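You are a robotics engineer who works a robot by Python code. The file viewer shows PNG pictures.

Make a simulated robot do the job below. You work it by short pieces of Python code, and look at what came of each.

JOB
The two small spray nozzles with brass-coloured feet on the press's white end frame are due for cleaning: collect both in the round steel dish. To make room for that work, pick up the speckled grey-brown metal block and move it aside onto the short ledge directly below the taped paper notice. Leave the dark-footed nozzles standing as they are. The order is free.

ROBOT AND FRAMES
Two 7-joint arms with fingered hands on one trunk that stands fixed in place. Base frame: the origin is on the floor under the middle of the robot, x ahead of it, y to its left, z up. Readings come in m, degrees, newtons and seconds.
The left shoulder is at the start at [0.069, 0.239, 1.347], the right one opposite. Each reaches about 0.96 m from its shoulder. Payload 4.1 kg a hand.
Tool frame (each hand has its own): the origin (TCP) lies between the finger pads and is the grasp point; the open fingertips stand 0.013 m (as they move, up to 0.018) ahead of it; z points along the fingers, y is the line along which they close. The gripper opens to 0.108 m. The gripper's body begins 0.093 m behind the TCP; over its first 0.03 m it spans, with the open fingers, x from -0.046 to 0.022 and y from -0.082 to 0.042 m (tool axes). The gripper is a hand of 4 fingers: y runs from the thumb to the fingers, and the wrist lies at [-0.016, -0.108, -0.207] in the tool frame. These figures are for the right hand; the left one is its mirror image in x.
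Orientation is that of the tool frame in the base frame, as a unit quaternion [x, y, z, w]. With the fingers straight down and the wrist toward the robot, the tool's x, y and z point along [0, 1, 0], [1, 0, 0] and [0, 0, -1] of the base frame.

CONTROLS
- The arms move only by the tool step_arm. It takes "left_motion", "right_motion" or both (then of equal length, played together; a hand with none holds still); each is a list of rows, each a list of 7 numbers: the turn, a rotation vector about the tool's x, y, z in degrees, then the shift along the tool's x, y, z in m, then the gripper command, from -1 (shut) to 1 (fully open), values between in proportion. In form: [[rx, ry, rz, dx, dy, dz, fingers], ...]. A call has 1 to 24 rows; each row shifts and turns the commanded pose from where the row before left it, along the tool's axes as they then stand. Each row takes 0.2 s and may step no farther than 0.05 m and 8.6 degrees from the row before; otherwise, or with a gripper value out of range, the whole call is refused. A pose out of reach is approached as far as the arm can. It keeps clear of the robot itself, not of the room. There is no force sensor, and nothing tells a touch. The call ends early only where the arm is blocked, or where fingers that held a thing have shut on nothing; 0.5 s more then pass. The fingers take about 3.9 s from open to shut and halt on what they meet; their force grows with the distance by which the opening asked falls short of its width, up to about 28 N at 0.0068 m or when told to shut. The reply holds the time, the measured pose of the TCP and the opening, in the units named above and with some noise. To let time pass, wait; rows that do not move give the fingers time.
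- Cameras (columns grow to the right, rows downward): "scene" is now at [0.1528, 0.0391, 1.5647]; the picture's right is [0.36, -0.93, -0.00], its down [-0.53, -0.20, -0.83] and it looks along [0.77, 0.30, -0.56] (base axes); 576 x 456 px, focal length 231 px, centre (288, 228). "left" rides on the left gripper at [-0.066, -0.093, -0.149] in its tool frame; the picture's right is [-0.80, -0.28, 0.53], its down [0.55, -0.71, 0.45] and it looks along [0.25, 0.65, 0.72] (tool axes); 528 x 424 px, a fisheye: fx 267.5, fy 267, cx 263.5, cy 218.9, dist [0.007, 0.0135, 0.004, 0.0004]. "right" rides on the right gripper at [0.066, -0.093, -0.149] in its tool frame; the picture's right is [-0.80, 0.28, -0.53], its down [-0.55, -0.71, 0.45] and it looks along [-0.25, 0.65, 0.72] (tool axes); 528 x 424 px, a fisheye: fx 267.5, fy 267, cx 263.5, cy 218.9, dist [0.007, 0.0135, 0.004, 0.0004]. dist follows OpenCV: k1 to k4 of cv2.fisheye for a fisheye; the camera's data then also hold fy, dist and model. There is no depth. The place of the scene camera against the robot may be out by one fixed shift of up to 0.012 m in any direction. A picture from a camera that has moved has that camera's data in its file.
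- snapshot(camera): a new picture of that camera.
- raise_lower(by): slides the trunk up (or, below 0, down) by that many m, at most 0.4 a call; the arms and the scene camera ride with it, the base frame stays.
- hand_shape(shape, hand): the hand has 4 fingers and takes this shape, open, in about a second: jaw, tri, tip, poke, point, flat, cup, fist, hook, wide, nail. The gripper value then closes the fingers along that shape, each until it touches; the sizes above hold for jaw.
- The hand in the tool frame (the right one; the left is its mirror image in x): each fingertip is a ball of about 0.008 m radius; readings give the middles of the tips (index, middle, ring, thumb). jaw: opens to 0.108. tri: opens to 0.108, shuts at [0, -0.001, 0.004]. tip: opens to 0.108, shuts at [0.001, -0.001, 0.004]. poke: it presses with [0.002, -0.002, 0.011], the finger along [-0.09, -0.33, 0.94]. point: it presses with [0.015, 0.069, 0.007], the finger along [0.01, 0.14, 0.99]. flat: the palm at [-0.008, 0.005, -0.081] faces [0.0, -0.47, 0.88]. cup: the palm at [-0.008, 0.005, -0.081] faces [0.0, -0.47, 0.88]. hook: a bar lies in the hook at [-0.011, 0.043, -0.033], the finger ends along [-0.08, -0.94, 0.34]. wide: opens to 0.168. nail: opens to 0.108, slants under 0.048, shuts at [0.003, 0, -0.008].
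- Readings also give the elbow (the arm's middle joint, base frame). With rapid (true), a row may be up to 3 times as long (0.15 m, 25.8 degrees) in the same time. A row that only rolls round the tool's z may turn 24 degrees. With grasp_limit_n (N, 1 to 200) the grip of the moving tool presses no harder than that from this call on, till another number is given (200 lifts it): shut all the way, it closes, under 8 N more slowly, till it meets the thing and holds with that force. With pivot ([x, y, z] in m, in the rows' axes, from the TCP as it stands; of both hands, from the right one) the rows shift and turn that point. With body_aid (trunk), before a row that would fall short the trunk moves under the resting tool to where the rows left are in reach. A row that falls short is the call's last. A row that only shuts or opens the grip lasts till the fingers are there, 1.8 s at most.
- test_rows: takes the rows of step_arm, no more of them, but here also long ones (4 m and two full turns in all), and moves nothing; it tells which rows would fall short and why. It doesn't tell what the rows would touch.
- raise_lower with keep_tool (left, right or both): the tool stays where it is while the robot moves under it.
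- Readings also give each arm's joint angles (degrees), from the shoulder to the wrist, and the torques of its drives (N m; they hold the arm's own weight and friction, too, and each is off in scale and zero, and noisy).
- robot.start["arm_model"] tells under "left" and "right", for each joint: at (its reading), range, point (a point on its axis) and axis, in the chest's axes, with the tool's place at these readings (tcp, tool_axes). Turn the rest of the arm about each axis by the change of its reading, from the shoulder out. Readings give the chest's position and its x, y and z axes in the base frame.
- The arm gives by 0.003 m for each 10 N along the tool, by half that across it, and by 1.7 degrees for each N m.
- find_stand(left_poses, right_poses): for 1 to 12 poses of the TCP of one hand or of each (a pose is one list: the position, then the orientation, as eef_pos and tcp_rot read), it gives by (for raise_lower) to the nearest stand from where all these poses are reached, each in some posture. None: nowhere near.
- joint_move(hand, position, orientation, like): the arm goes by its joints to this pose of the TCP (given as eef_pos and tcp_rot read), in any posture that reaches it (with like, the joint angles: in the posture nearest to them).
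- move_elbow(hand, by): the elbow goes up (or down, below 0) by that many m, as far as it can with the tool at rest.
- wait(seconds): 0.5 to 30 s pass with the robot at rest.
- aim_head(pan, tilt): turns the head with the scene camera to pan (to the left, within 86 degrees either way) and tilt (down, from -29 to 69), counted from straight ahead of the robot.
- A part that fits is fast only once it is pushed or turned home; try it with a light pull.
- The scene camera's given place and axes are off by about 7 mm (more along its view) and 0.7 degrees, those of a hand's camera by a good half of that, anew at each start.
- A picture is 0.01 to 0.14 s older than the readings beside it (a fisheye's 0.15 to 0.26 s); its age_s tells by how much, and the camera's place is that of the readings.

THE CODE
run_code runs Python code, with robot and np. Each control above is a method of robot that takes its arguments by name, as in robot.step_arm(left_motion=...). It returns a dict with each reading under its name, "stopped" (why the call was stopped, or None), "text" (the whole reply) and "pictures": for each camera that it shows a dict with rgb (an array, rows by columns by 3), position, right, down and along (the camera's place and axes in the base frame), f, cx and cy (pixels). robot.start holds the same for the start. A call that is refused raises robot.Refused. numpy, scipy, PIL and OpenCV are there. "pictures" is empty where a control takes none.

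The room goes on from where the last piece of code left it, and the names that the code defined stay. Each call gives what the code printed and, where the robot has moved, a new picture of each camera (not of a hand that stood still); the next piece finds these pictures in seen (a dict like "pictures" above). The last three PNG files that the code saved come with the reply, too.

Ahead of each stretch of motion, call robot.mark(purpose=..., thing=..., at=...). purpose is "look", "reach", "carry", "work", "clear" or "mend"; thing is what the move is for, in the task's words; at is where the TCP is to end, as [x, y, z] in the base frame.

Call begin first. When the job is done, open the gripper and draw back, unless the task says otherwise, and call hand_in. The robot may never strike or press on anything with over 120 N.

Request:
begin()

```text
The code runs in /workdir/runs/start0.
t: 0.0
left_eef_pos: [0.5235, 0.4174, 1.5437]
left_tcp_rot: [0.707, 0.707, -0.002, 0.0]
left_opening: 0.1076
left_shape: jaw
left_fingertips: [[-0.0086, 0.0609, 0.0031], [0.0097, 0.0609, 0.004], [0.0285, 0.0614, 0.0002], [0.007, -0.0609, 0.0022]]
left_joint angles: [-1.7, 133.4, 32.5, 98.0, 121.8, -72.6, 28.8]
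left_joint torques: [9.46, 12.15, 6.28, -6.88, -1.01, 0.82, 0.07]
left_elbow: [0.1009, 0.5068, 1.623]
right_eef_pos: [0.4777, -0.0963, 1.5081]
right_tcp_rot: [0.707, 0.707, 0.0, 0.0]
right_opening: 0.1081
right_shape: jaw
right_fingertips: [[0.009, 0.0609, 0.0038], [-0.0092, 0.0614, 0.004], [-0.0283, 0.0627, 0.0005], [-0.0071, -0.0613, 0.002]]
right_joint angles: [126.9, 64.8, -72.3, 101.5, -79.7, 95.2, -113.8]
right_joint torques: [16.3, 1.32, 6.11, -5.43, 0.02, -0.31, 0.02]
right_elbow: [0.3071, -0.4288, 1.629]
trunk travel left (down, up): [-0.854, 0.086]
chest position: [0.0025, 0.0024, 1.3468]
chest axes: [[1.0, 0.0, -0.0029], [0.0, 1.0, -0.0009], [0.0029, 0.0009, 1.0]]
head pan, tilt: [21.0, 34.1]
at 0 s; pictures: scene, right, left
```

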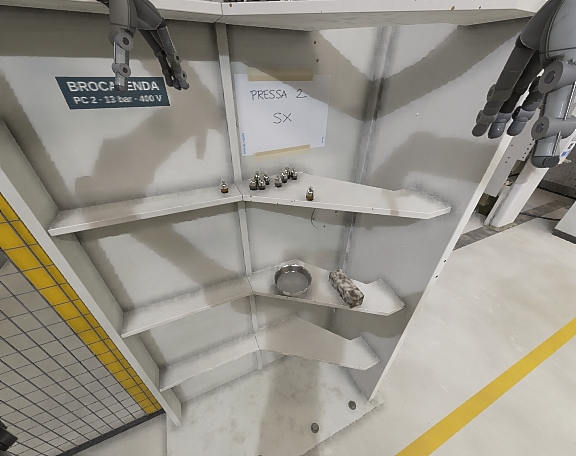

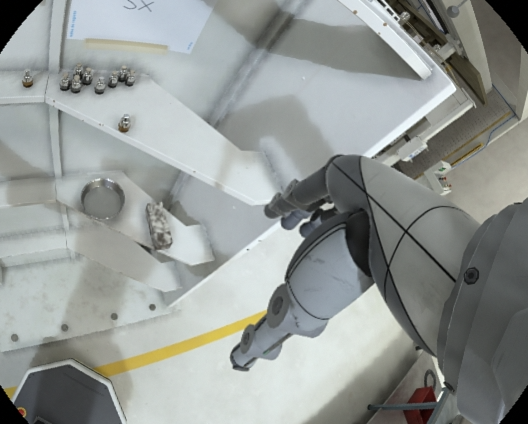

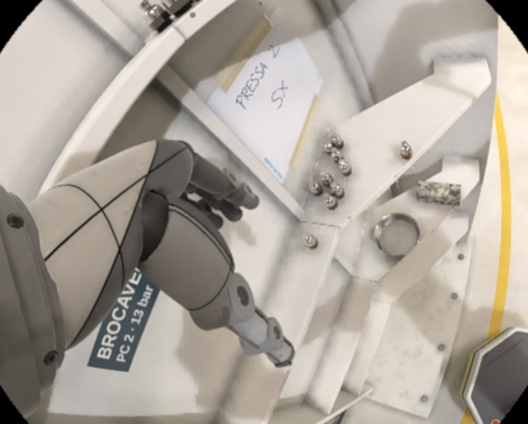

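```python
import cv2, json, pickle
from PIL import Image
from scipy.spatial.transform import Rotation as R
print(robot.start.keys())
print(robot.start['arm_model'])
P0=robot.start['pictures']
for k,v in P0.items():
    print(k,{a:(b if a!='rgb' else b.shape) for a,b in v.items()})
def crop(p,box,s,name):
    im=Image.fromarray(np.asarray(p['rgb']).astype(np.uint8)).crop(box)
    im=im.resize((im.width*s,im.height*s),Image.BICUBIC); im.save(name)
crop(P0['scene'],(200,140,460,330),5,'a.png')
crop(P0['right'],(0,40,280,280),4,'b.png')
crop(P0['left'],(280,40,510,300),4,'c.png')
```

```text
dict_keys(['stopped', 'text', 't', 'left_eef_pos', 'left_tcp_rot', 'left_opening', 'left_shape', 'left_fingertips', 'left_joint angles', 'left_joint torques', 'left_elbow', 'right_eef_pos', 'right_tcp_rot', 'right_opening', 'right_shape', 'right_fingertips', 'right_joint angles', 'right_joint torques', 'right_elbow', 'trunk travel left (down, up)', 'chest position', 'chest axes', 'head pan, tilt', 'pictures', 'arm_model'])
{'left': {'at': [-1.68, 133.41, 32.48, 98.0, 121.85, -72.65, 28.75], 'range': [[-66.0, 170.0], [-23.0, 147.0], [-147.0, 147.0], [2.0, 144.0], [-164.0, 164.0], [-115.0, 115.0], [-172.0, 172.0]], 'point': [[0.0661, 0.1645, 0.0006], [0.0654, 0.2381, 0.0007], [0.0667, 0.3214, 0.0797], [0.0967, 0.5046, 0.2756], [0.1902, 0.4771, 0.3272], [0.4051, 0.4311, 0.4066], [0.4384, 0.4311, 0.3628]], 'axis': [[0.0009, -0.9551, -0.2964], [0.9996, 0.0087, -0.0252], [-0.011, -0.7259, -0.6877], [0.5164, 0.5848, -0.6255], [-0.8464, 0.4595, -0.2691], [-0.383, -0.8764, -0.292], [-0.6056, -0.0005, 0.7958]], 'slides': [False, False, False, False, False, False, False], 'tcp': [0.5143, 0.415, 0.2002], 'tool_axes': [[0.0002, 1.0, 0.0007], [1.0, -0.0002, 0.0048], [0.0048, 0.0007, -1.0]]}, 'right':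 {'at': [126.92, 64.77, -72.31, 101.46, -79.66, 95.25, -113.77], 'range': [[-66.0, 170.0], [-23.0, 147.0], [-147.0, 147.0], [2.0, 144.0], [-164.0, 164.0], [-115.0, 115.0], [-172.0, 172.0]], 'point': [[0.0661, -0.1668, 0.0003], [0.0834, -0.2302, 0.0336], [0.1451, -0.2975, 0.1032], [0.3011, -0.429, 0.2799], [0.348, -0.3459, 0.335], [0.3598, -0.1151, 0.3704], [0.3932, -0.115, 0.3266]], 'axis': [[-0.0009, -0.9556, 0.2947], [0.603, -0.2356, -0.7622], [0.5374, -0.5861, 0.6063], [-0.7536, -0.0111, 0.6572], [0.2641, 0.9105, 0.3183], [-0.7275, 0.4047, -0.5541], [0.6065, 0.0015, -0.7951]], 'slides': [False, False, False, False, False, False, False], 'tcp': [0.4693, -0.0985, 0.1641], 'tool_axes': [[0.0005, 1.0, 0.0023], [1.0, -0.0006, 0.0058], [0.0058, 0.0023, -1.0]]}}
scene {'position': array([0.1528, 0.0391, 1.5647]), 'right': array([ 3.587e-01, -9.334e-01, -2.000e-04]), 'down': array([-0.5254, -0.2017, -0.8266]), 'along': array([ 0.7715,  0.2967, -0.5628]), 'f': 230.8, 'cx': 288.0, 'cy': 228.0, 'age_s': 0.092, 'rgb': (456, 576, 3)}
right {'position': array([ 0.3855, -0.0317,  1.6558]), 'right': array([ 0.2819, -0.7982,  0.5324]), 'down': array([-0.7066, -0.5481, -0.4476]), 'along': array([ 0.6491, -0.25  , -0.7185]), 'f': 267.5, 'cx': 263.5, 'cy': 218.9, 'fy': 267.0, 'dist': array([0.007 , 0.0135, 0.004 , 0.0004]), 'model': 'fisheye', 'age_s': 0.203, 'rgb': (424, 528, 3)}
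left {'position': array([0.4307, 0.3523, 1.6911]), 'right': array([-0.2845, -0.7984, -0.5308]), 'down': array([-0.7066,  0.5488, -0.4468]), 'along': array([ 0.648 ,  0.2478, -0.7202]), 'f': 267.5, 'cx': 263.5, 'cy': 218.9, 'fy': 267.0, 'dist': array([0.007 , 0.0135, 0.004 , 0.0004]), 'model': 'fisheye', 'age_s': 0.173, 'rgb': (424, 528, 3)}
at 0 s; pictures: a.png, b.png, c.png
```

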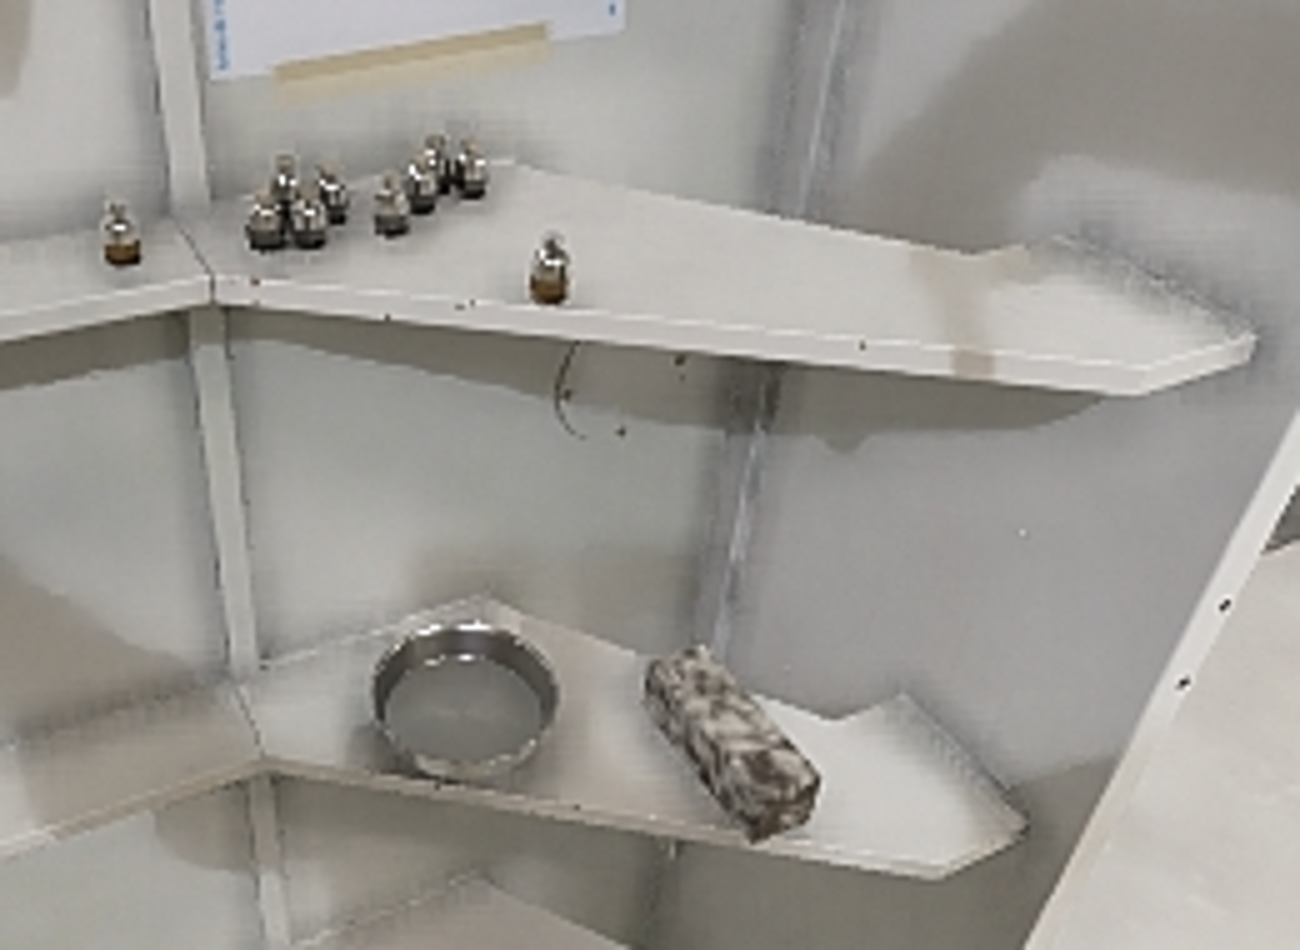

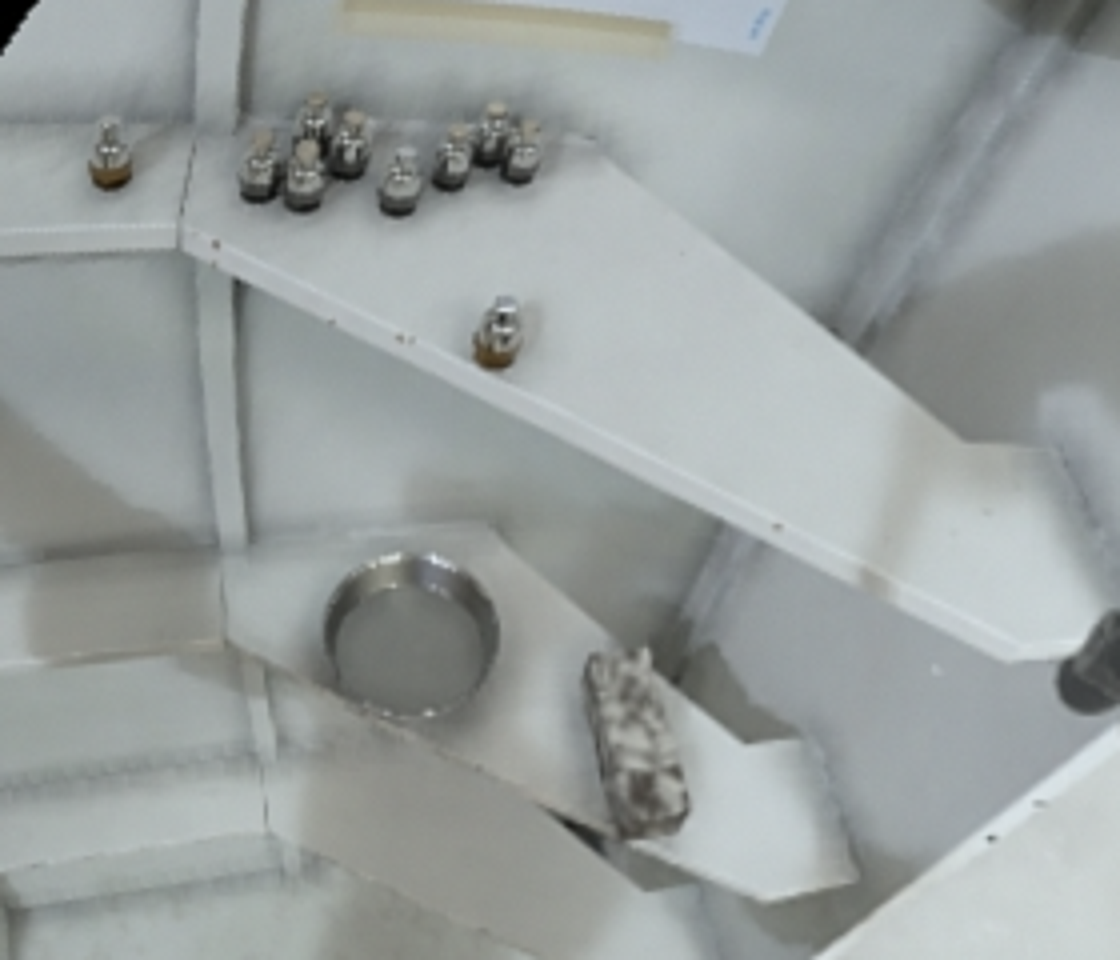

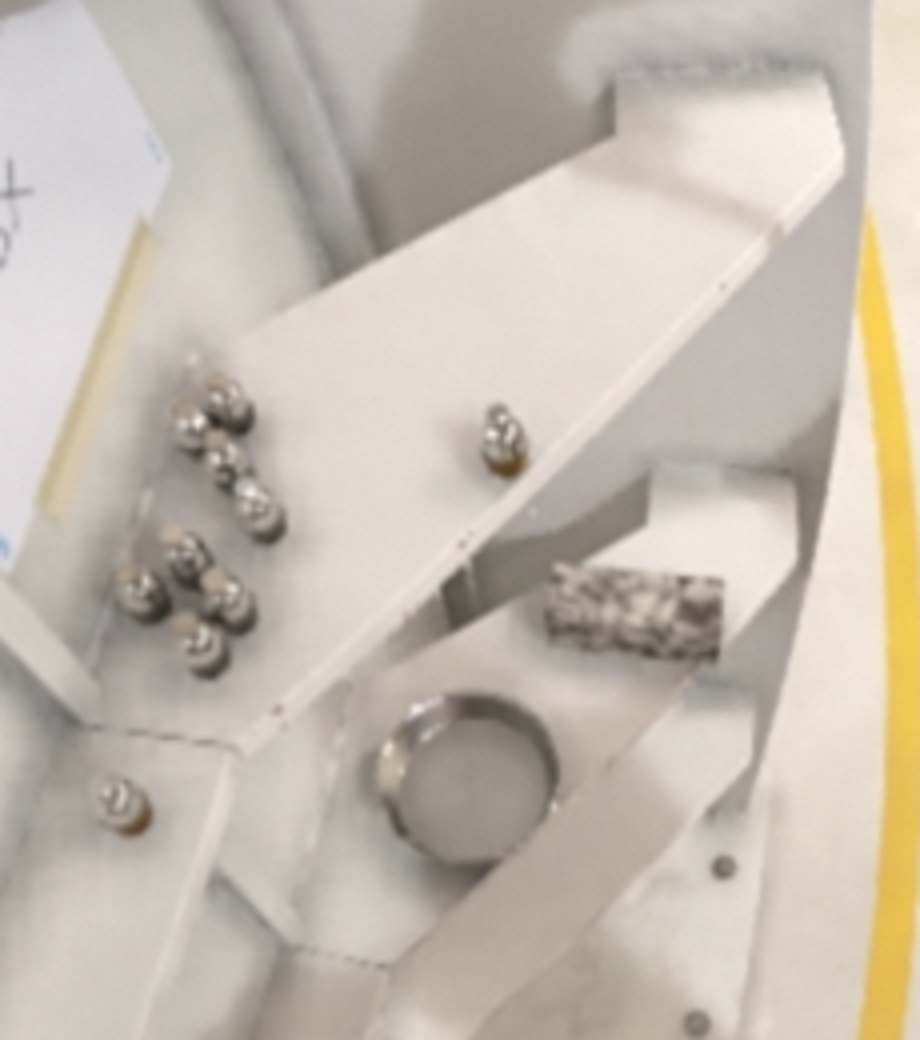

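```python
def ray(p,u,v):
    if p.get('model')=='fisheye':
        x=(u-p['cx'])/p['f']; y=(v-p['cy'])/p['fy']
        td=np.hypot(x,y); th=td; k=p['dist']
        for i in range(20):
            th=td/(1+k[0]*th**2+k[1]*th**4+k[2]*th**6+k[3]*th**8)
        d=np.array([x/td*np.sin(th),y/td*np.sin(th),np.cos(th)])
    else:
        d=np.array([(u-p['cx'])/p['f'],(v-p['cy'])/p['f'],1.])
    M=np.array([p['right'],p['down'],p['along']]).T
    d=M@d
    return np.array(p['position'],float),d/np.linalg.norm(d)
def proj(p,X):
    M=np.array([p['right'],p['down'],p['along']])
    c=M@(np.array(X,float)-p['position'])
    if p.get('model')=='fisheye':
        r=np.hypot(c[0],c[1]); th=np.arctan2(r,c[2]); k=p['dist']
        td=th*(1+k[0]*th**2+k[1]*th**4+k[2]*th**6+k[3]*th**8)
        return np.array([p['cx']+p['f']*td*c[0]/r,p['cy']+p['fy']*td*c[1]/r])
    return np.array([p['cx']+p['f']*c[0]/c[2],p['cy']+p['f']*c[1]/c[2]])
def tri(obs):
    A=np.zeros((3,3));b=np.zeros(3)
    for p,(u,v) in obs:
        o,d=ray(p,u,v); M=np.eye(3)-np.outer(d,d);A+=M;b+=M@o
    X=np.linalg.solve(A,b)
    return X,[np.round(proj(p,X)-np.array(uv),1) for p,uv in obs]
def onz(p,u,v,z):
    o,d=ray(p,u,v); return o+d*(z-o[2])/d[2]
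S,Rr,L=P0['scene'],P0['right'],P0['left']
fa=lambda x,y:(200+x/5-.5,140+y/5-.5)
fb=lambda x,y:(0+x/4-.5,40+y/4-.5)
fc=lambda x,y:(280+x/4-.5,40+y/4-.5)
pts={
'n1 foot':((122,252),(111,175),(132,817)),
'n1 top':((116,207),(109,124),(105,790)),
'n2 foot':((549,290),(494,352),(506,460)),
'n2 top':((552,238),(507,303),(498,413)),
'up joint front':((213,275),(181,226),(240,747)),
'up front corner R':((1143,370),(1015,648),(843,160)),
'up right corner':((1254,335),None,(824,72)),
'up notch':((975,254),(965,442),(617,135)),
'up notch2':((1058,238),(1050,448),(615,78)),
'up back':((512,162),(594,141),(225,345)),
'low joint front':((263,757),(226,638),(390,966)),
'low front corner R':((938,868),(765,895),(797,555)),
'low right corner':((1026,820),(857,876),(793,476)),
'low notch':((835,720),(750,742),(648,523)),
'low notch2':((903,695),(805,738),(650,470)),
'low back':((485,595),(488,523),None),
'dish c':((465,699),(411,635),(467,779)),
'block c':((735,735),(637,742),(636,608)),
}
W={}
for k,(a,b,c) in pts.items():
    obs=[]
    if a: obs.append((S,fa(*a)))
    if b: obs.append((Rr,fb(*b)))
    if c: obs.append((L,fc(*c)))
    X,e=tri(obs); W[k]=X; print(k,X.round(4),e)
```

```text
n1 foot [0.6847 0.4323 1.2643] [array([5.7, 1.5]), array([-3. , -4.6]), array([-0.5,  4.6])]
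n1 top [0.6861 0.4329 1.2939] [array([5.6, 1. ]), array([-2.7, -3.9]), array([-0.8,  5. ])]
n2 foot [0.7337 0.1823 1.2648] [array([4.9, 0.3]), array([-2.6, -4.4]), array([-0. ,  4.1])]
n2 top [0.7336 0.1817 1.298 ] [array([5.2, 0. ]), array([-2.8, -4.3]), array([-0.2,  4.7])]
up joint front [0.6876 0.3726 1.2597] [array([5.6, 1. ]), array([-3. , -4.3]), array([-0.6,  4.7])]
up front corner R [ 0.7715 -0.1269  1.2594] [array([ 4.9, -0.6]), array([-2.3, -3.1]), array([0.1, 2.7])]
up right corner [ 0.8256 -0.1786  1.2688] [array([ 2.9, -2.7]), array([-0.3,  3.7])]
up notch [ 0.885  -0.0451  1.2626] [array([ 4.5, -0.7]), array([-1.9, -3.3]), array([0.2, 3.3])]
up notch2 [ 0.9315 -0.093   1.2621] [array([ 3.9, -0.8]), array([-1.2, -2.9]), array([0.4, 3.3])]
up back [0.9007 0.2537 1.2782] [array([ 5.7, -1.3]), array([-3.2, -2.7]), array([-0.7,  5.4])]
low joint front [0.6898 0.3758 0.8371] [array([ 5.5, -0.1]), array([-2.6, -2.4]), array([-0.7,  3.9])]
low front corner R [ 0.7746 -0.127   0.841 ] [array([ 5.1, -1.1]), array([-1.7, -1.8]), array([-0.3,  3.9])]
low right corner [ 0.8376 -0.1878  0.8433] [array([ 5.1, -0.3]), array([-2. , -2.5]), array([0. , 3.1])]
low notch [ 0.8924 -0.046   0.8407] [array([ 5. , -0.5]), array([-2.6, -2. ]), array([-0.4,  2.9])]
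low notch2 [ 0.933  -0.0902  0.8434] [array([3.3, 0.1]), array([-1. , -2.7]), array([0.4, 2.7])]
low back [0.9527 0.2868 0.8073] [array([3.1, 1.7]), array([-3. , -3.2])]
dish c [0.7802 0.2411 0.8654] [array([ 4.5, -0.2]), array([-2.1, -2.4]), array([-0.4,  3.5])]
block c [0.817  0.0322 0.8688] [array([ 4.1, -0.2]), array([-1.8, -2.3]), array([-0.1,  3.1])]
at 0 s; pictures: none, as the robot has not moved
```

```python
def snap(cam,n=6):
    ps=[robot.snapshot(camera=cam)['pictures'][cam] for i in range(n)]
    p=dict(ps[0]); p['rgb']=np.mean([np.asarray(q['rgb'],float) for q in ps],0)
    for k in ['position','right','down','along']: p[k]=np.mean([q[k] for q in ps],0)
    p['cam']=cam
    return p
S=snap('scene');Rr=snap('right');L=snap('left')
for p in (S,Rr,L): print({k:p[k] for k in ['position','right','down','along']})
crop(S,(0,0,576,456),3,'a.png');crop(Rr,(0,0,528,424),3,'b.png');crop(L,(0,0,528,424),3,'c.png')
```

```text
{'position': array([0.1528, 0.0391, 1.5647]), 'right': array([ 3.587e-01, -9.334e-01, -2.000e-04]), 'down': array([-0.5254, -0.2017, -0.8266]), 'along': array([ 0.7715,  0.2967, -0.5628])}
{'position': array([ 0.3855, -0.0317,  1.6558]), 'right': array([ 0.2819, -0.7982,  0.5324]), 'down': array([-0.7066, -0.5481, -0.4476]), 'along': array([ 0.6491, -0.25  , -0.7185])}
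{'position': array([0.4307, 0.3523, 1.6911]), 'right': array([-0.2845, -0.7984, -0.5308]), 'down': array([-0.7066,  0.5488, -0.4468]), 'along': array([ 0.648 ,  0.2478, -0.7202])}
at 0 s; pictures: a.png, b.png, c.png
```

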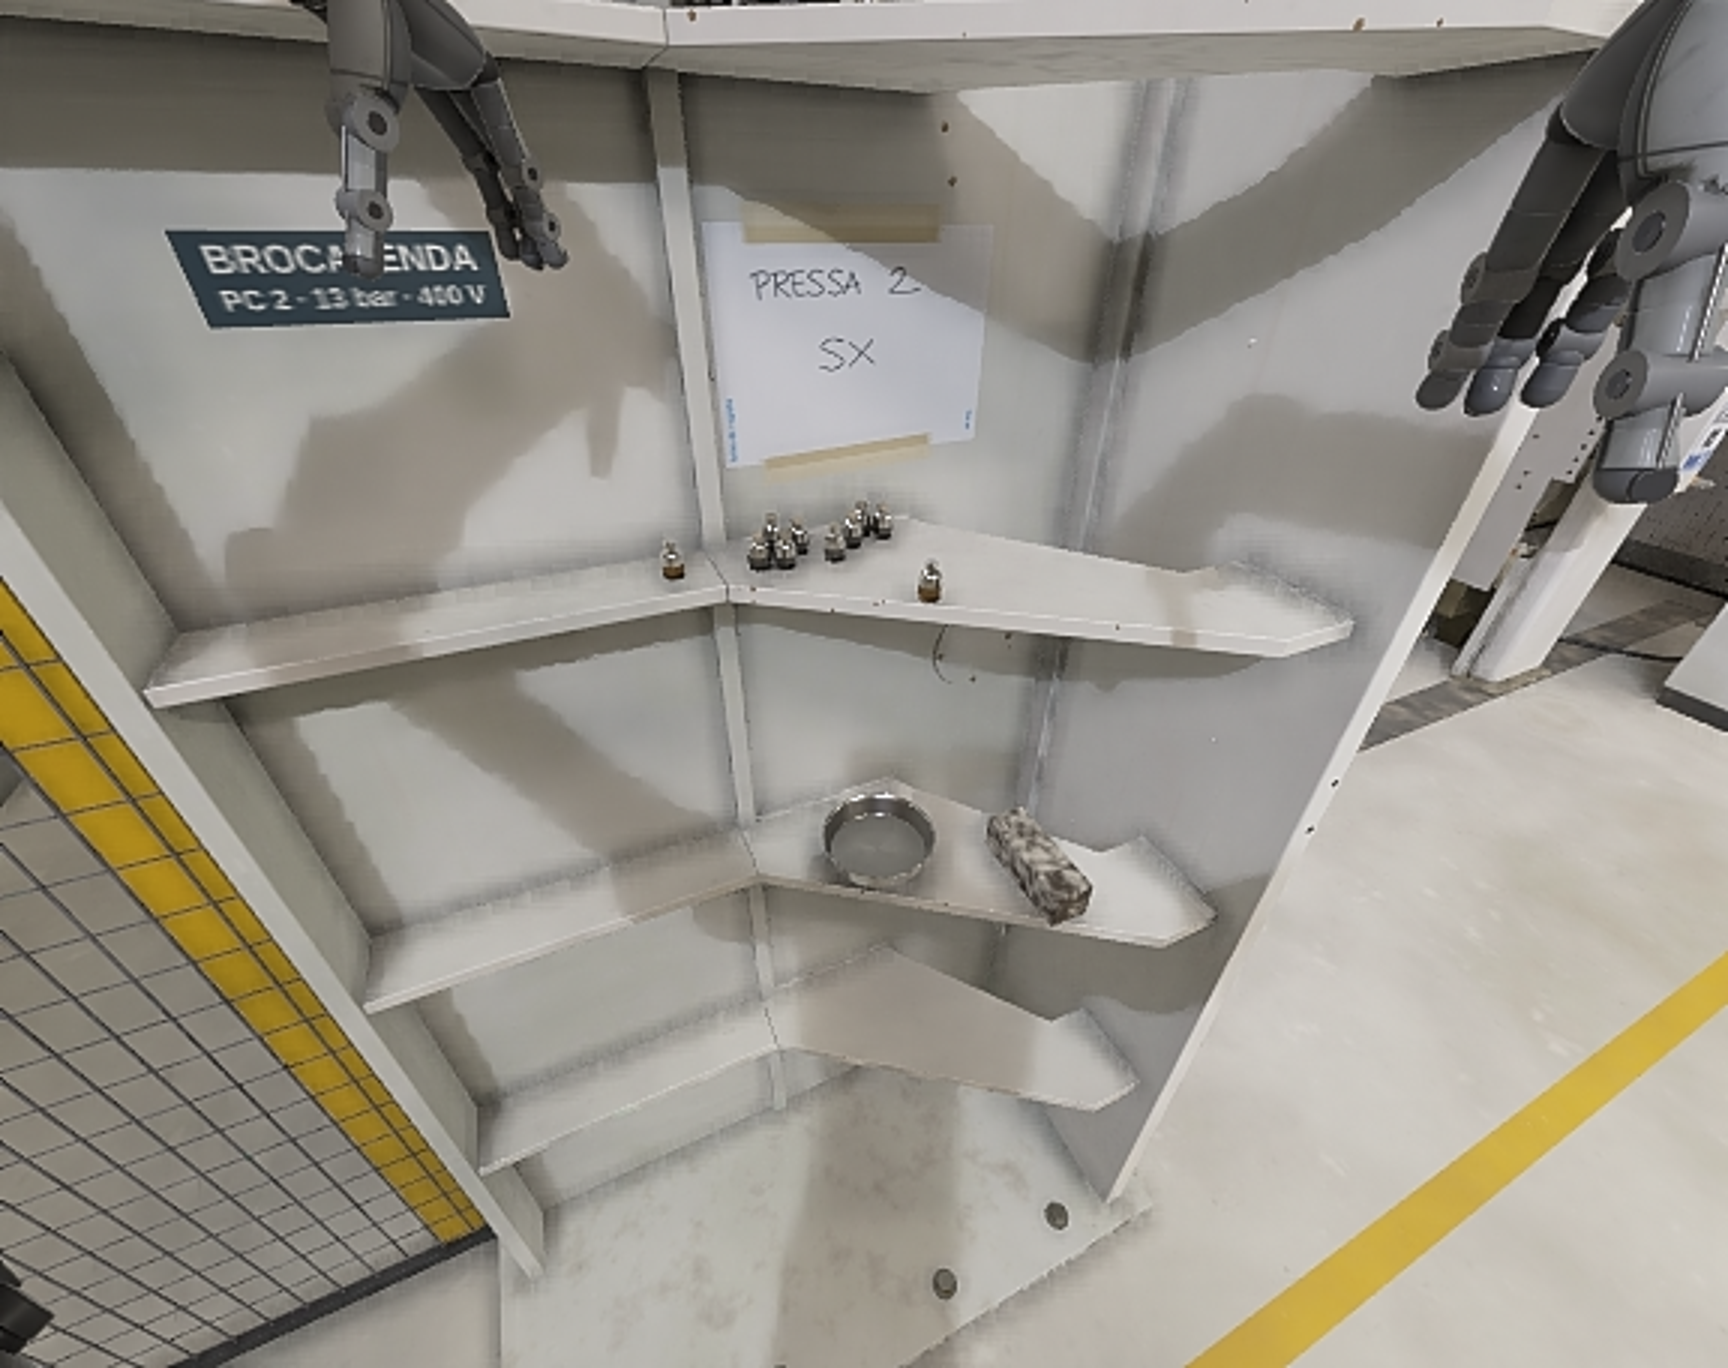

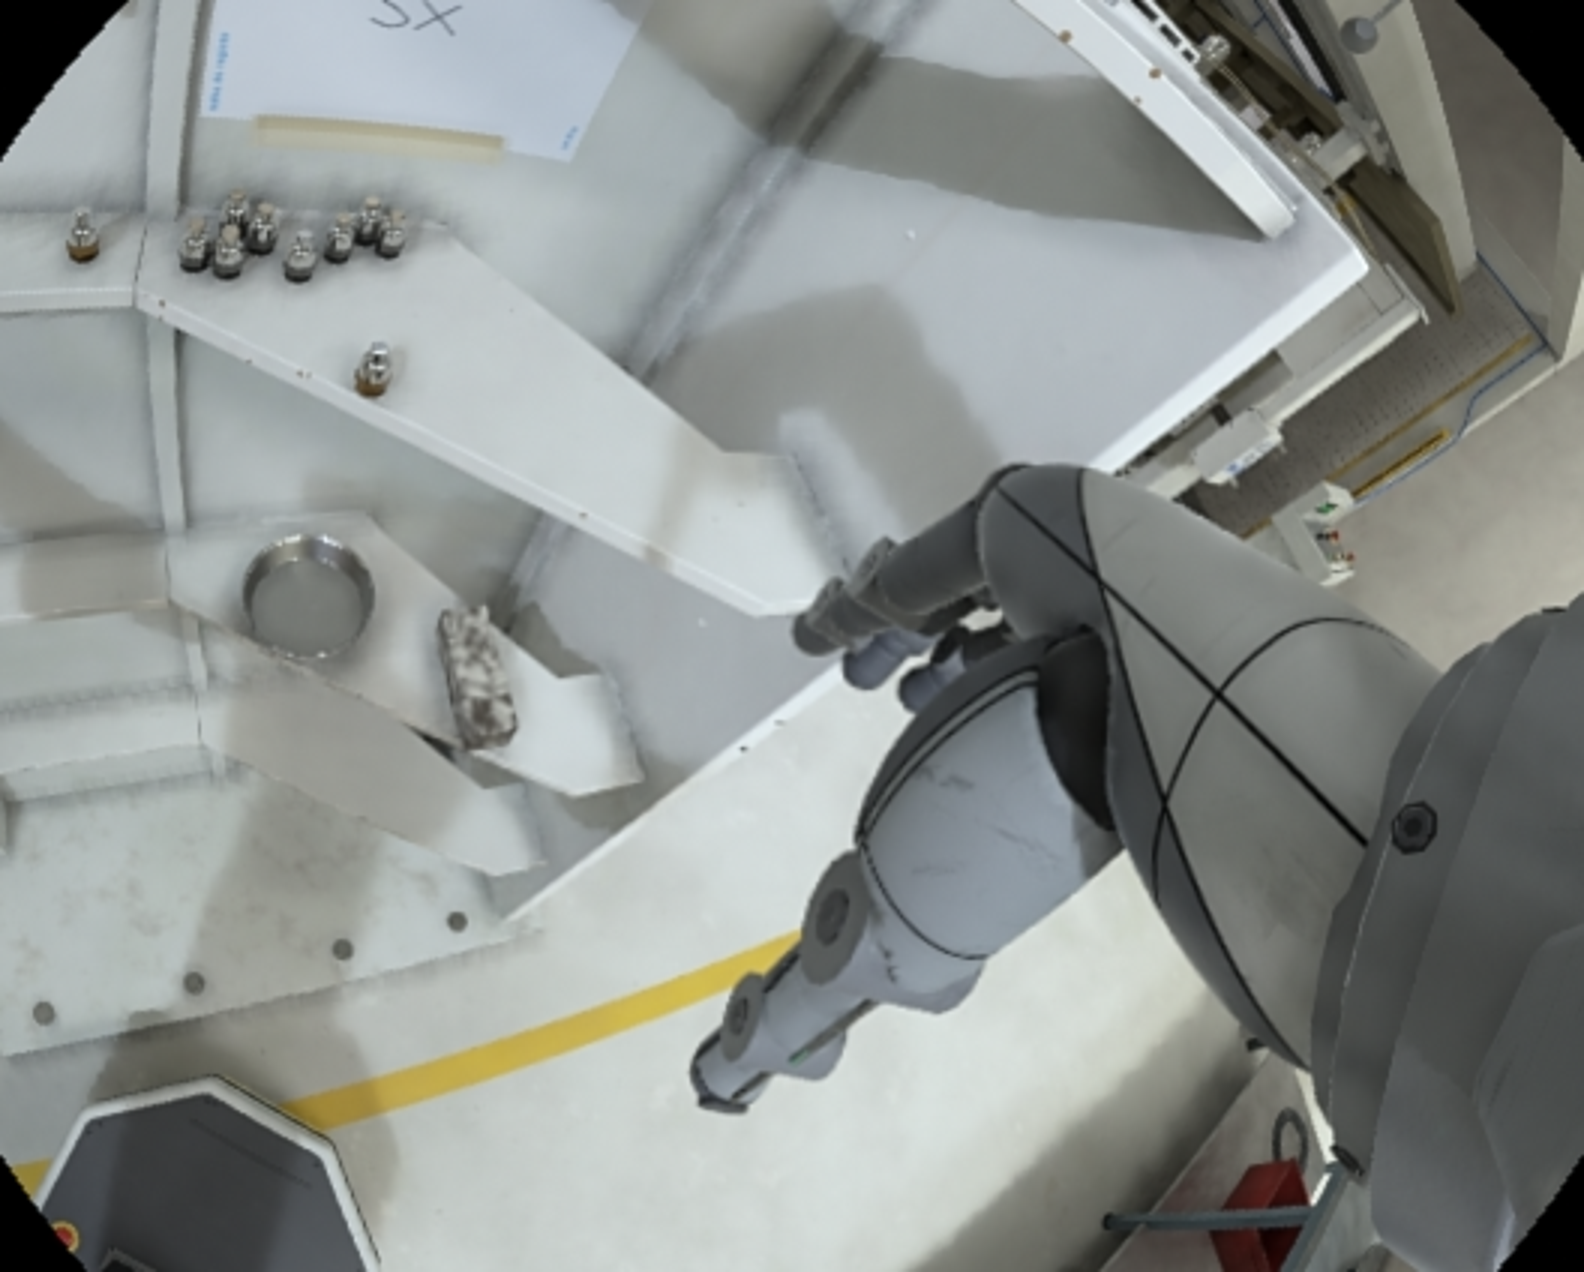

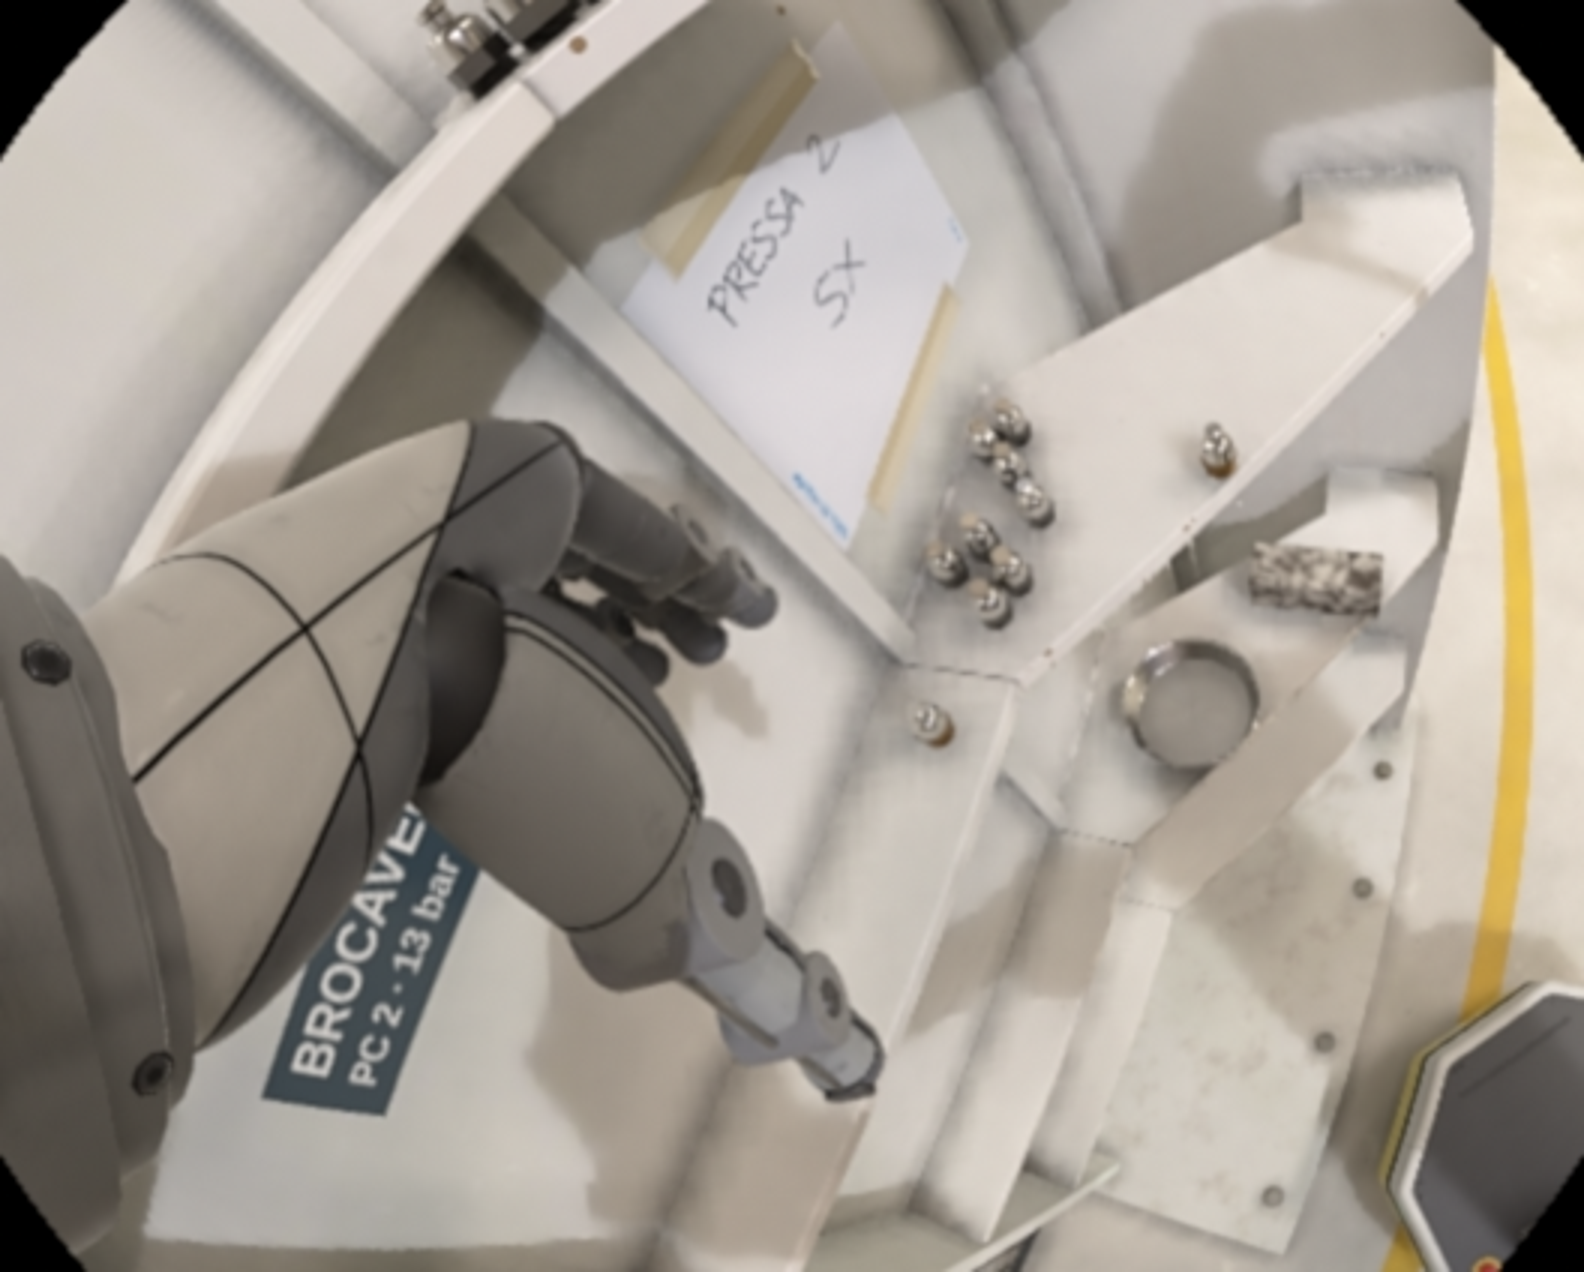

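```python
from PIL import ImageDraw
st=robot.start
def tips(st,h):
    Rm=R.from_quat(st[h+'_tcp_rot']).as_matrix()
    return np.array(st[h+'_eef_pos'])+np.array(st[h+'_fingertips'])@Rm.T
def view(p,box,s,name=None,marks=(),circles=(),lines=()):
    im=Image.fromarray(np.clip(np.asarray(p['rgb']),0,255).astype(np.uint8)).crop(box)
    im=im.resize((im.width*s,im.height*s),Image.BICUBIC); d=ImageDraw.Draw(im)
    T=lambda uv:((uv[0]+.5-box[0])*s,(uv[1]+.5-box[1])*s)
    for X in marks:
        x,y=T(proj(p,X)); d.line([x-6,y,x+6,y],fill='red'); d.line([x,y-6,x,y+6],fill='red')
    for X,r in circles:
        X=np.array(X);v=X-p['position'];v/=np.linalg.norm(v);a=np.cross(v,[0.1,0.2,1]);a/=np.linalg.norm(a);b=np.cross(v,a)
        d.line([T(proj(p,X+r*(a*np.cos(t)+b*np.sin(t)))) for t in np.linspace(0,2*np.pi,40)],fill='lime')
    for ln in lines:
        ln=np.array(ln);q=[]
        for i in range(len(ln)-1):
            q+=[T(proj(p,ln[i]+(ln[i+1]-ln[i])*t)) for t in np.linspace(0,1,6)]
        d.line(q,fill='cyan')
    if name: im.save(name)
    return im
def mont(ims,name):
    w=sum(i.width for i in ims);h=max(i.height for i in ims);o=Image.new('RGB',(w,h));x=0
    for i in ims:o.paste(i,(x,0));x+=i.width
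    o.save(name)
tl,tr=tips(st,'left'),tips(st,'right')
mont([view(S,(100,40,200,120),7,None,tl,[(t,.008) for t in tl]),view(S,(460,100,570,180),7,None,tr,[(t,.008) for t in tr])],'a.png')
view(Rr,(210,170,350,390),5,'b.png',tr,[(t,.008) for t in tr])
view(L,(180,160,320,380),5,'c.png',tl,[(t,.008) for t in tl])
```

```text
at 0 s; pictures: a.png, b.png, c.png
```

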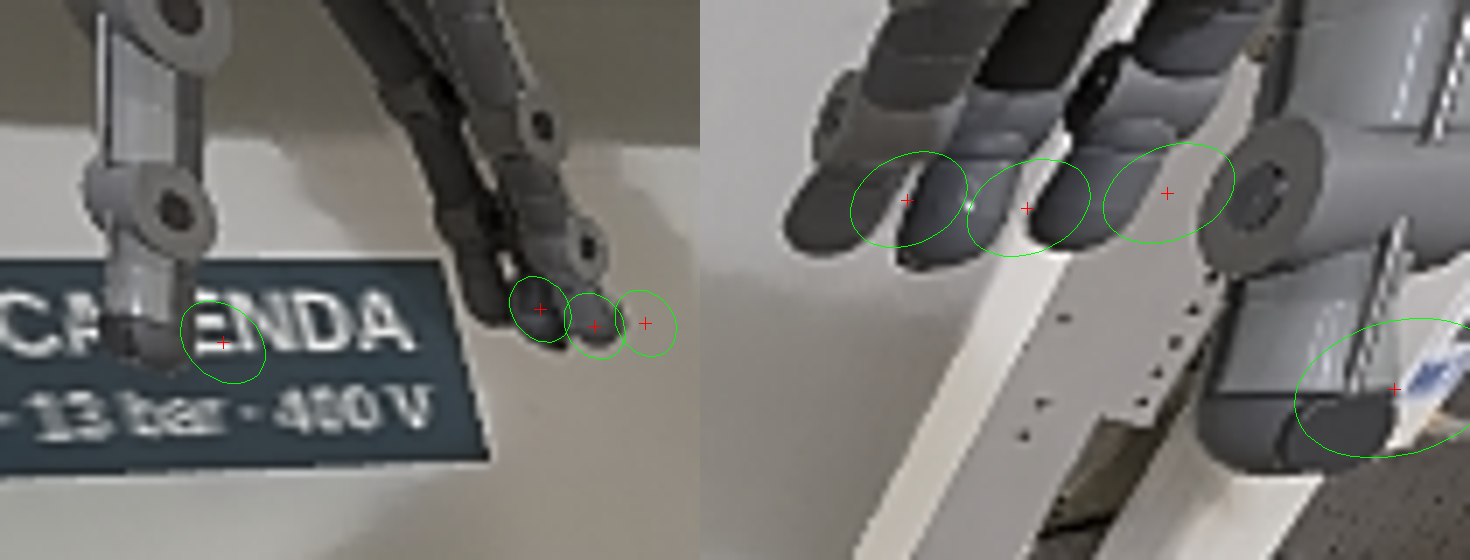

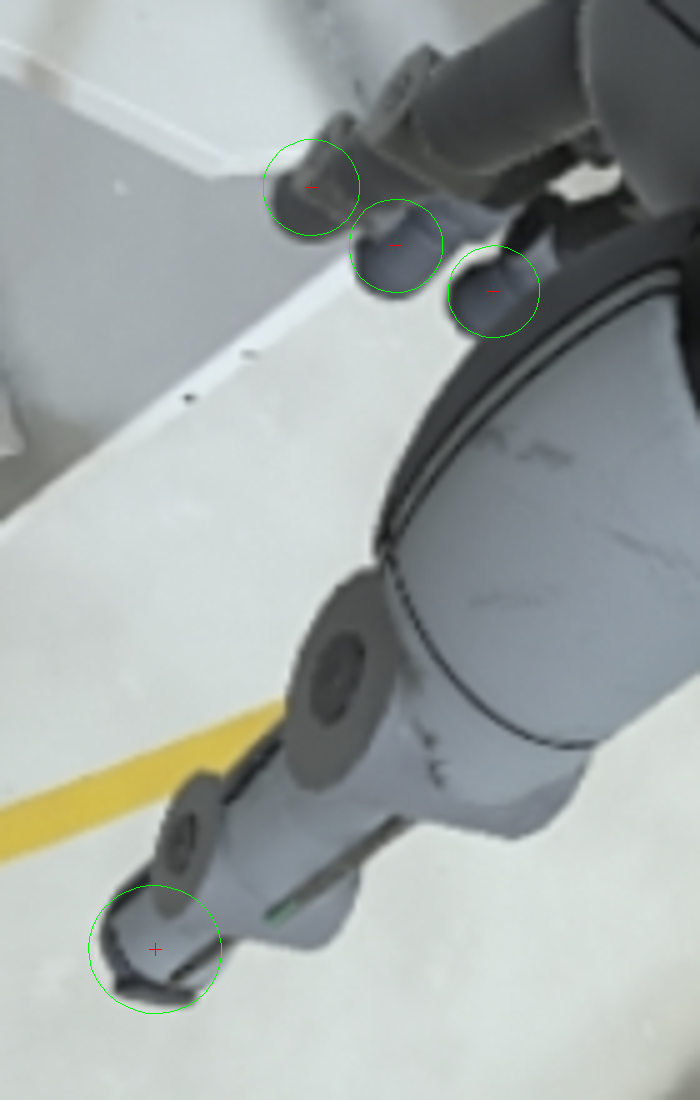

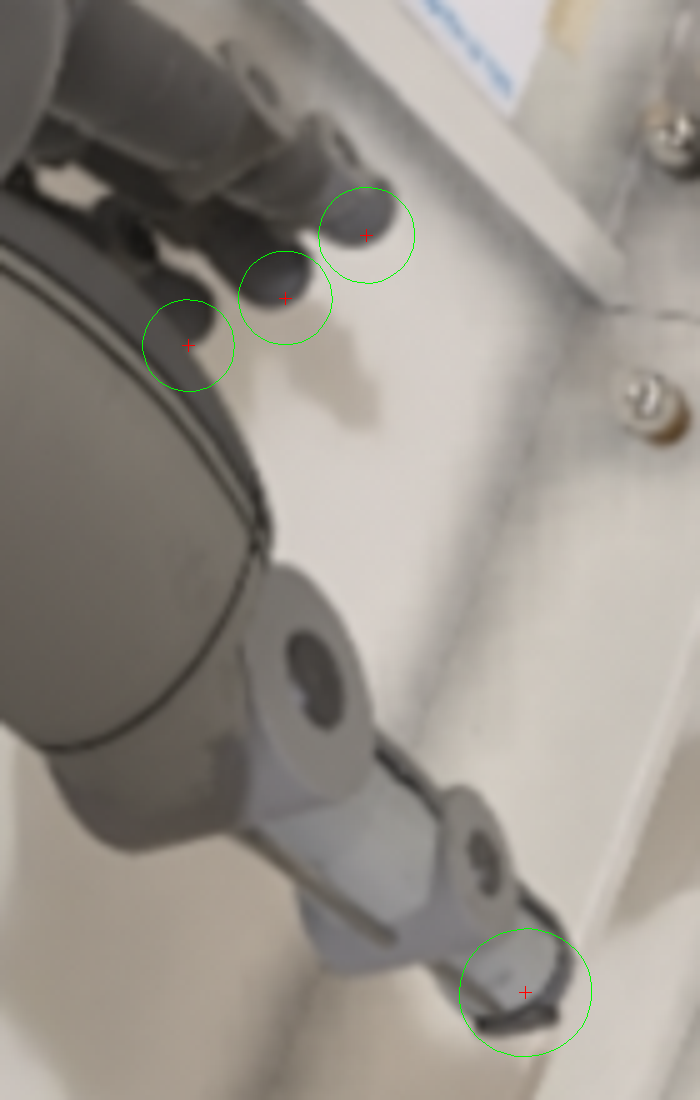

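```python
from scipy.optimize import least_squares
from scipy import ndimage as ndi
def blob(p,uv,sig=1.0,sign=1,r=2):
    g=np.asarray(p['rgb'],float).mean(2)
    lg=sign*ndi.gaussian_laplace(g,sig)
    us=np.arange(-r,r+.01,.1);U,V=np.meshgrid(uv[0]+us,uv[1]+us)
    val=ndi.map_coordinates(lg,[V,U],order=3,mode='nearest');i=np.argmax(val)
    return (U.flat[i],V.flat[i])
f3=lambda x,y:(x/3-.5,y/3-.5)
def fz(box,s): return lambda x,y:(box[0]+x/s-.5,box[1]+y/s-.5)
OBS=[] # (name,pic,uv,sigma)
def addb(name,a,b,c,sig=1.,sign=1,sg=.35):
    for p,q in ((S,a),(Rr,b),(L,c)):
        if q:
            uv=blob(p,f3(*q),sig,sign,1.2) if sig else f3(*q)
            OBS.append((name,p,uv,sg))
addb('rA',(753,589),(162,303),(1048,653))
addb('rB',(1117,627),(583,515),(1383,335))
addb('rT',(692,15),None,(578,45),1.5)
addb('rT1',(1359,23),(1065,37),None,1.5)
addb('rT2',(1440,22),(1155,73),None,1.2)
addb('h1',(1335,783),(781,722),None)
addb('h2',(1310,830),(743,748),None)
addb('b1',(1056,1215),(457,921),(1383,770),2.5)
addb('b2',(945,1283),(342,949),(1362,888),2.5)
addb('b3',None,(194,983),(1324,1042),2.5)
addb('b4',None,(43,1013),(1272,1195),2.5)
addb('w1',(1252,343),(911,234),None,1,-1)
addb('w2',(1214,739),(702,622),None,1,-1)
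addb('pBL',(727,468),(200,116),(848,552),0,sg=.7)
addb('pBR',(975,438),(570,161),(969,244),0,sg=.7)
addb('pTL',(704,223),None,(621,305),0,sg=1)
addb('ds',(952,181),None,(781,10),1.2)
for k,(a,b,c) in pts.items():
    if k in('up back','low back','block c','dish c','up right corner'):continue
    for p,q,f in ((S,a,fa),(Rr,b,fb),(L,c,fc)):
        if q: OBS.append((k,p,f(*q),.7))
KN=[] # known points
f=fz((100,40),7)
for t,q in zip(tl,[(593,315),(543,317),(487,297),(148,337)]): KN.append((t,S,f(*q),1.2))
f=fz((460,100),7)
for t,q in zip(tr,[(135,213),(250,223),(385,205),(592,405)]): KN.append((t,S,f(*q),1.8))
f=fz((210,170),5)
for t,q in zip(tr,[(315,198),(398,252),(492,295),(160,945)]): KN.append((t,Rr,f(*q),1.8))
f=fz((180,160),5)
for t,q in zip(tl,[(355,205),(270,266),(172,305),(512,968)]): KN.append((t,L,f(*q),1.8))
CI={'scene':0,'right':1,'left':2}
CAL=np.zeros(21)
def cor(p,c=None):
    c=CAL if c is None else c
    i=CI[p['cam']];M=np.array([p['right'],p['down'],p['along']]).T
    q=dict(p);q['position']=p['position']+M@c[6*i:6*i+3]+(c[18:21] if i==0 else 0)
    M2=M@R.from_rotvec(c[6*i+3:6*i+6]).as_matrix()
    q['right'],q['down'],q['along']=M2.T
    return q
PRI=np.array([.005,.005,.008]+[.009]*3+([.003,.003,.005]+[.006]*3)*2+[.006]*3)
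LEVEL=[['up joint front','up front corner R','up notch','up notch2'],['low joint front','low front corner R','low right corner','low notch','low notch2'],['b1','b2','b3','b4']]
def ba(verbose=True):
    global CAL,PW
    names=sorted({o[0] for o in OBS});ix={n:i for i,n in enumerate(names)}
    X0=np.array([tri([(cor(o[1]),o[2]) for o in OBS if o[0]==n])[0] for n in names])
    def res(x):
        c=x[:21];X=x[21:].reshape(-1,3);cc={}
        def g(p):
            if id(p) not in cc: cc[id(p)]=cor(p,c)
            return cc[id(p)]
        r=[(proj(g(p),X[ix[n]])-uv)/s for n,p,uv,s in OBS]+[(proj(g(p),t)-uv)/s for t,p,uv,s in KN]+[c/PRI]
        for lv in LEVEL:
            z=np.array([X[ix[n],2] for n in lv]);r.append((z-z.mean())/.002)
        return np.concatenate(r)
    s=least_squares(res,np.r_[CAL,X0.ravel()],loss='soft_l1',f_scale=2,x_scale=.005)
    CAL=s.x[:21];PW=dict(zip(names,s.x[21:].reshape(-1,3)))
    sd=np.sqrt(np.diag(np.linalg.inv(s.jac.T@s.jac)))
    print('cost',s.cost,len(s.fun)-len(s.x));print(CAL.round(4))
    if verbose:
        for n in names: print(n,PW[n].round(4),sd[21+3*ix[n]:24+3*ix[n]].round(4),[np.round(proj(cor(o[1]),PW[n])-o[2],1).tolist() for o in OBS if o[0]==n])
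        print([np.round(proj(cor(p),t)-uv,1).tolist() for t,p,uv,s in KN])
ba()
```

```text
cost 42.91432798709431 113
[ 0.0043 -0.0003  0.0016  0.0003  0.0101 -0.0041  0.0012 -0.0012 -0.007
  0.0032 -0.0064  0.0059  0.001   0.0033 -0.0006 -0.0077  0.0054  0.0003
  0.0031 -0.0054 -0.0001]
b1 [ 0.762  -0.1322  0.0423] [0.0082 0.0043 0.0196] [[0.1, 0.2], [0.0, -0.0], [-0.4, -0.1]]
b2 [0.5907 0.0317 0.0414] [0.0067 0.0032 0.0196] [[-0.4, -0.4], [0.2, 0.7], [0.2, -0.0]]
b3 [0.3819 0.2461 0.0419] [0.0057 0.0035 0.0195] [[0.1, 0.0], [-0.1, 0.0]]
b4 [0.1725 0.4567 0.0417] [0.0058 0.005  0.0195] [[-0.0, -0.1], [0.1, 0.1]]
ds [0.946  0.2397 1.5903] [0.0034 0.0012 0.0017] [[-0.0, 0.0], [-0.0, -0.0]]
h1 [ 0.8239 -0.236   1.0875] [0.0052 0.0029 0.0051] [[0.1, 0.0], [-0.1, -0.1]]
h2 [ 0.8199 -0.2334  1.0243] [0.0054 0.003  0.0058] [[-0.0, -0.0], [0.0, 0.0]]
low front corner R [ 0.766  -0.1267  0.8533] [0.005  0.0028 0.0067] [[0.1, -0.7], [0.5, 0.3], [-0.1, 0.9]]
low joint front [0.6822 0.3683 0.8532] [0.0042 0.0029 0.0066] [[0.6, -0.5], [-0.2, 0.3], [-0.2, 0.3]]
low notch [ 0.8823 -0.047   0.8531] [0.0059 0.0026 0.0067] [[0.5, -0.2], [-0.6, 0.3], [-0.2, -0.2]]
low notch2 [ 0.9233 -0.0907  0.8534] [0.0063 0.0031 0.0067] [[-1.3, 0.6], [0.8, -0.4], [0.4, -0.1]]
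low right corner [ 0.8292 -0.1875  0.8534] [0.0055 0.0032 0.0067] [[0.2, 0.2], [0.1, -0.4], [0.0, 0.3]]
n1 foot [0.68   0.4261 1.27  ] [0.0026 0.002  0.0029] [[0.2, 0.5], [-0.3, -0.3], [-0.0, -0.2]]
n1 top [0.6812 0.4263 1.3001] [0.0025 0.0019 0.0026] [[0.1, -0.2], [-0.2, 0.4], [-0.2, -0.2]]
n2 foot [0.73   0.1789 1.268 ] [0.0028 0.0013 0.0027] [[-0.1, 0.4], [-0.0, -0.3], [0.1, -0.2]]
n2 top [0.7303 0.1782 1.301 ] [0.0026 0.0012 0.0024] [[0.3, -0.0], [-0.1, -0.1], [-0.0, 0.1]]
pBL [0.7733 0.4105 1.349 ] [0.003  0.0019 0.0025] [[0.2, -0.1], [-0.0, 0.0], [-0.0, 0.1]]
pBR [0.9836 0.203  1.3484] [0.0048 0.0017 0.003 ] [[-0.2, 0.1], [0.1, -0.0], [0.0, -0.1]]
pTL [0.7781 0.4105 1.5575] [0.0053 0.0021 0.0021] [[0.4, -0.4], [0.0, 0.3]]
rA [0.6893 0.3436 1.2624] [0.0021 0.0013 0.0021] [[0.1, 0.1], [0.1, -0.3], [0.1, 0.2]]
rB [0.7458 0.0076 1.2599] [0.0027 0.001  0.0024] [[0.0, 0.1], [-0.1, 0.0], [-0.0, -0.1]]
rT [0.6897 0.3505 1.6679] [0.002  0.0009 0.001 ] [[0.0, -0.0], [0.0, 0.0]]
rT1 [ 0.7589 -0.0424  1.6552] [0.0056 0.0009 0.0014] [[0.2, 0.2], [-0.1, -0.2]]
rT2 [ 0.854  -0.0944  1.6697] [0.0121 0.0018 0.0022] [[-2.6, -0.5], [0.3, 1.1]]
up front corner R [ 0.7667 -0.1289  1.2629] [0.0035 0.0019 0.0029] [[-0.2, 0.2], [-0.2, -0.2], [0.3, -0.7]]
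up joint front [0.6836 0.3675 1.2644] [0.0024 0.0017 0.0026] [[0.2, 0.4], [-0.2, 0.0], [-0.2, -0.1]]
up notch [ 0.8821 -0.0482  1.264 ] [0.0042 0.0018 0.0029] [[-0.1, 0.3], [0.0, -0.1], [-0.0, -0.1]]
up notch2 [ 0.9281 -0.0958  1.2638] [0.0047 0.0022 0.003 ] [[-0.6, 0.1], [0.5, 0.0], [0.2, 0.0]]
w1 [ 0.9719 -0.0593  1.4674] [0.0077 0.0015 0.0025] [[0.4, 0.2], [-0.2, -0.3]]
w2 [ 0.8962 -0.1311  1.0607] [0.0062 0.0023 0.0057] [[0.2, 0.1], [-0.1, -0.1]]
[[-0.5, -0.1], [-0.7, -0.1], [-0.5, 0.3], [0.1, -1.2], [0.2, -0.3], [0.6, -0.4], [1.0, 0.2], [0.4, -0.3], [-0.7, 0.5], [-0.8, 0.9], [-0.4, 1.0], [0.5, -1.9], [-0.3, 0.1], [0.5, 0.5], [0.8, 2.3], [-0.3, -2.2]]
at 0 s; pictures: none, as the robot has not moved
```

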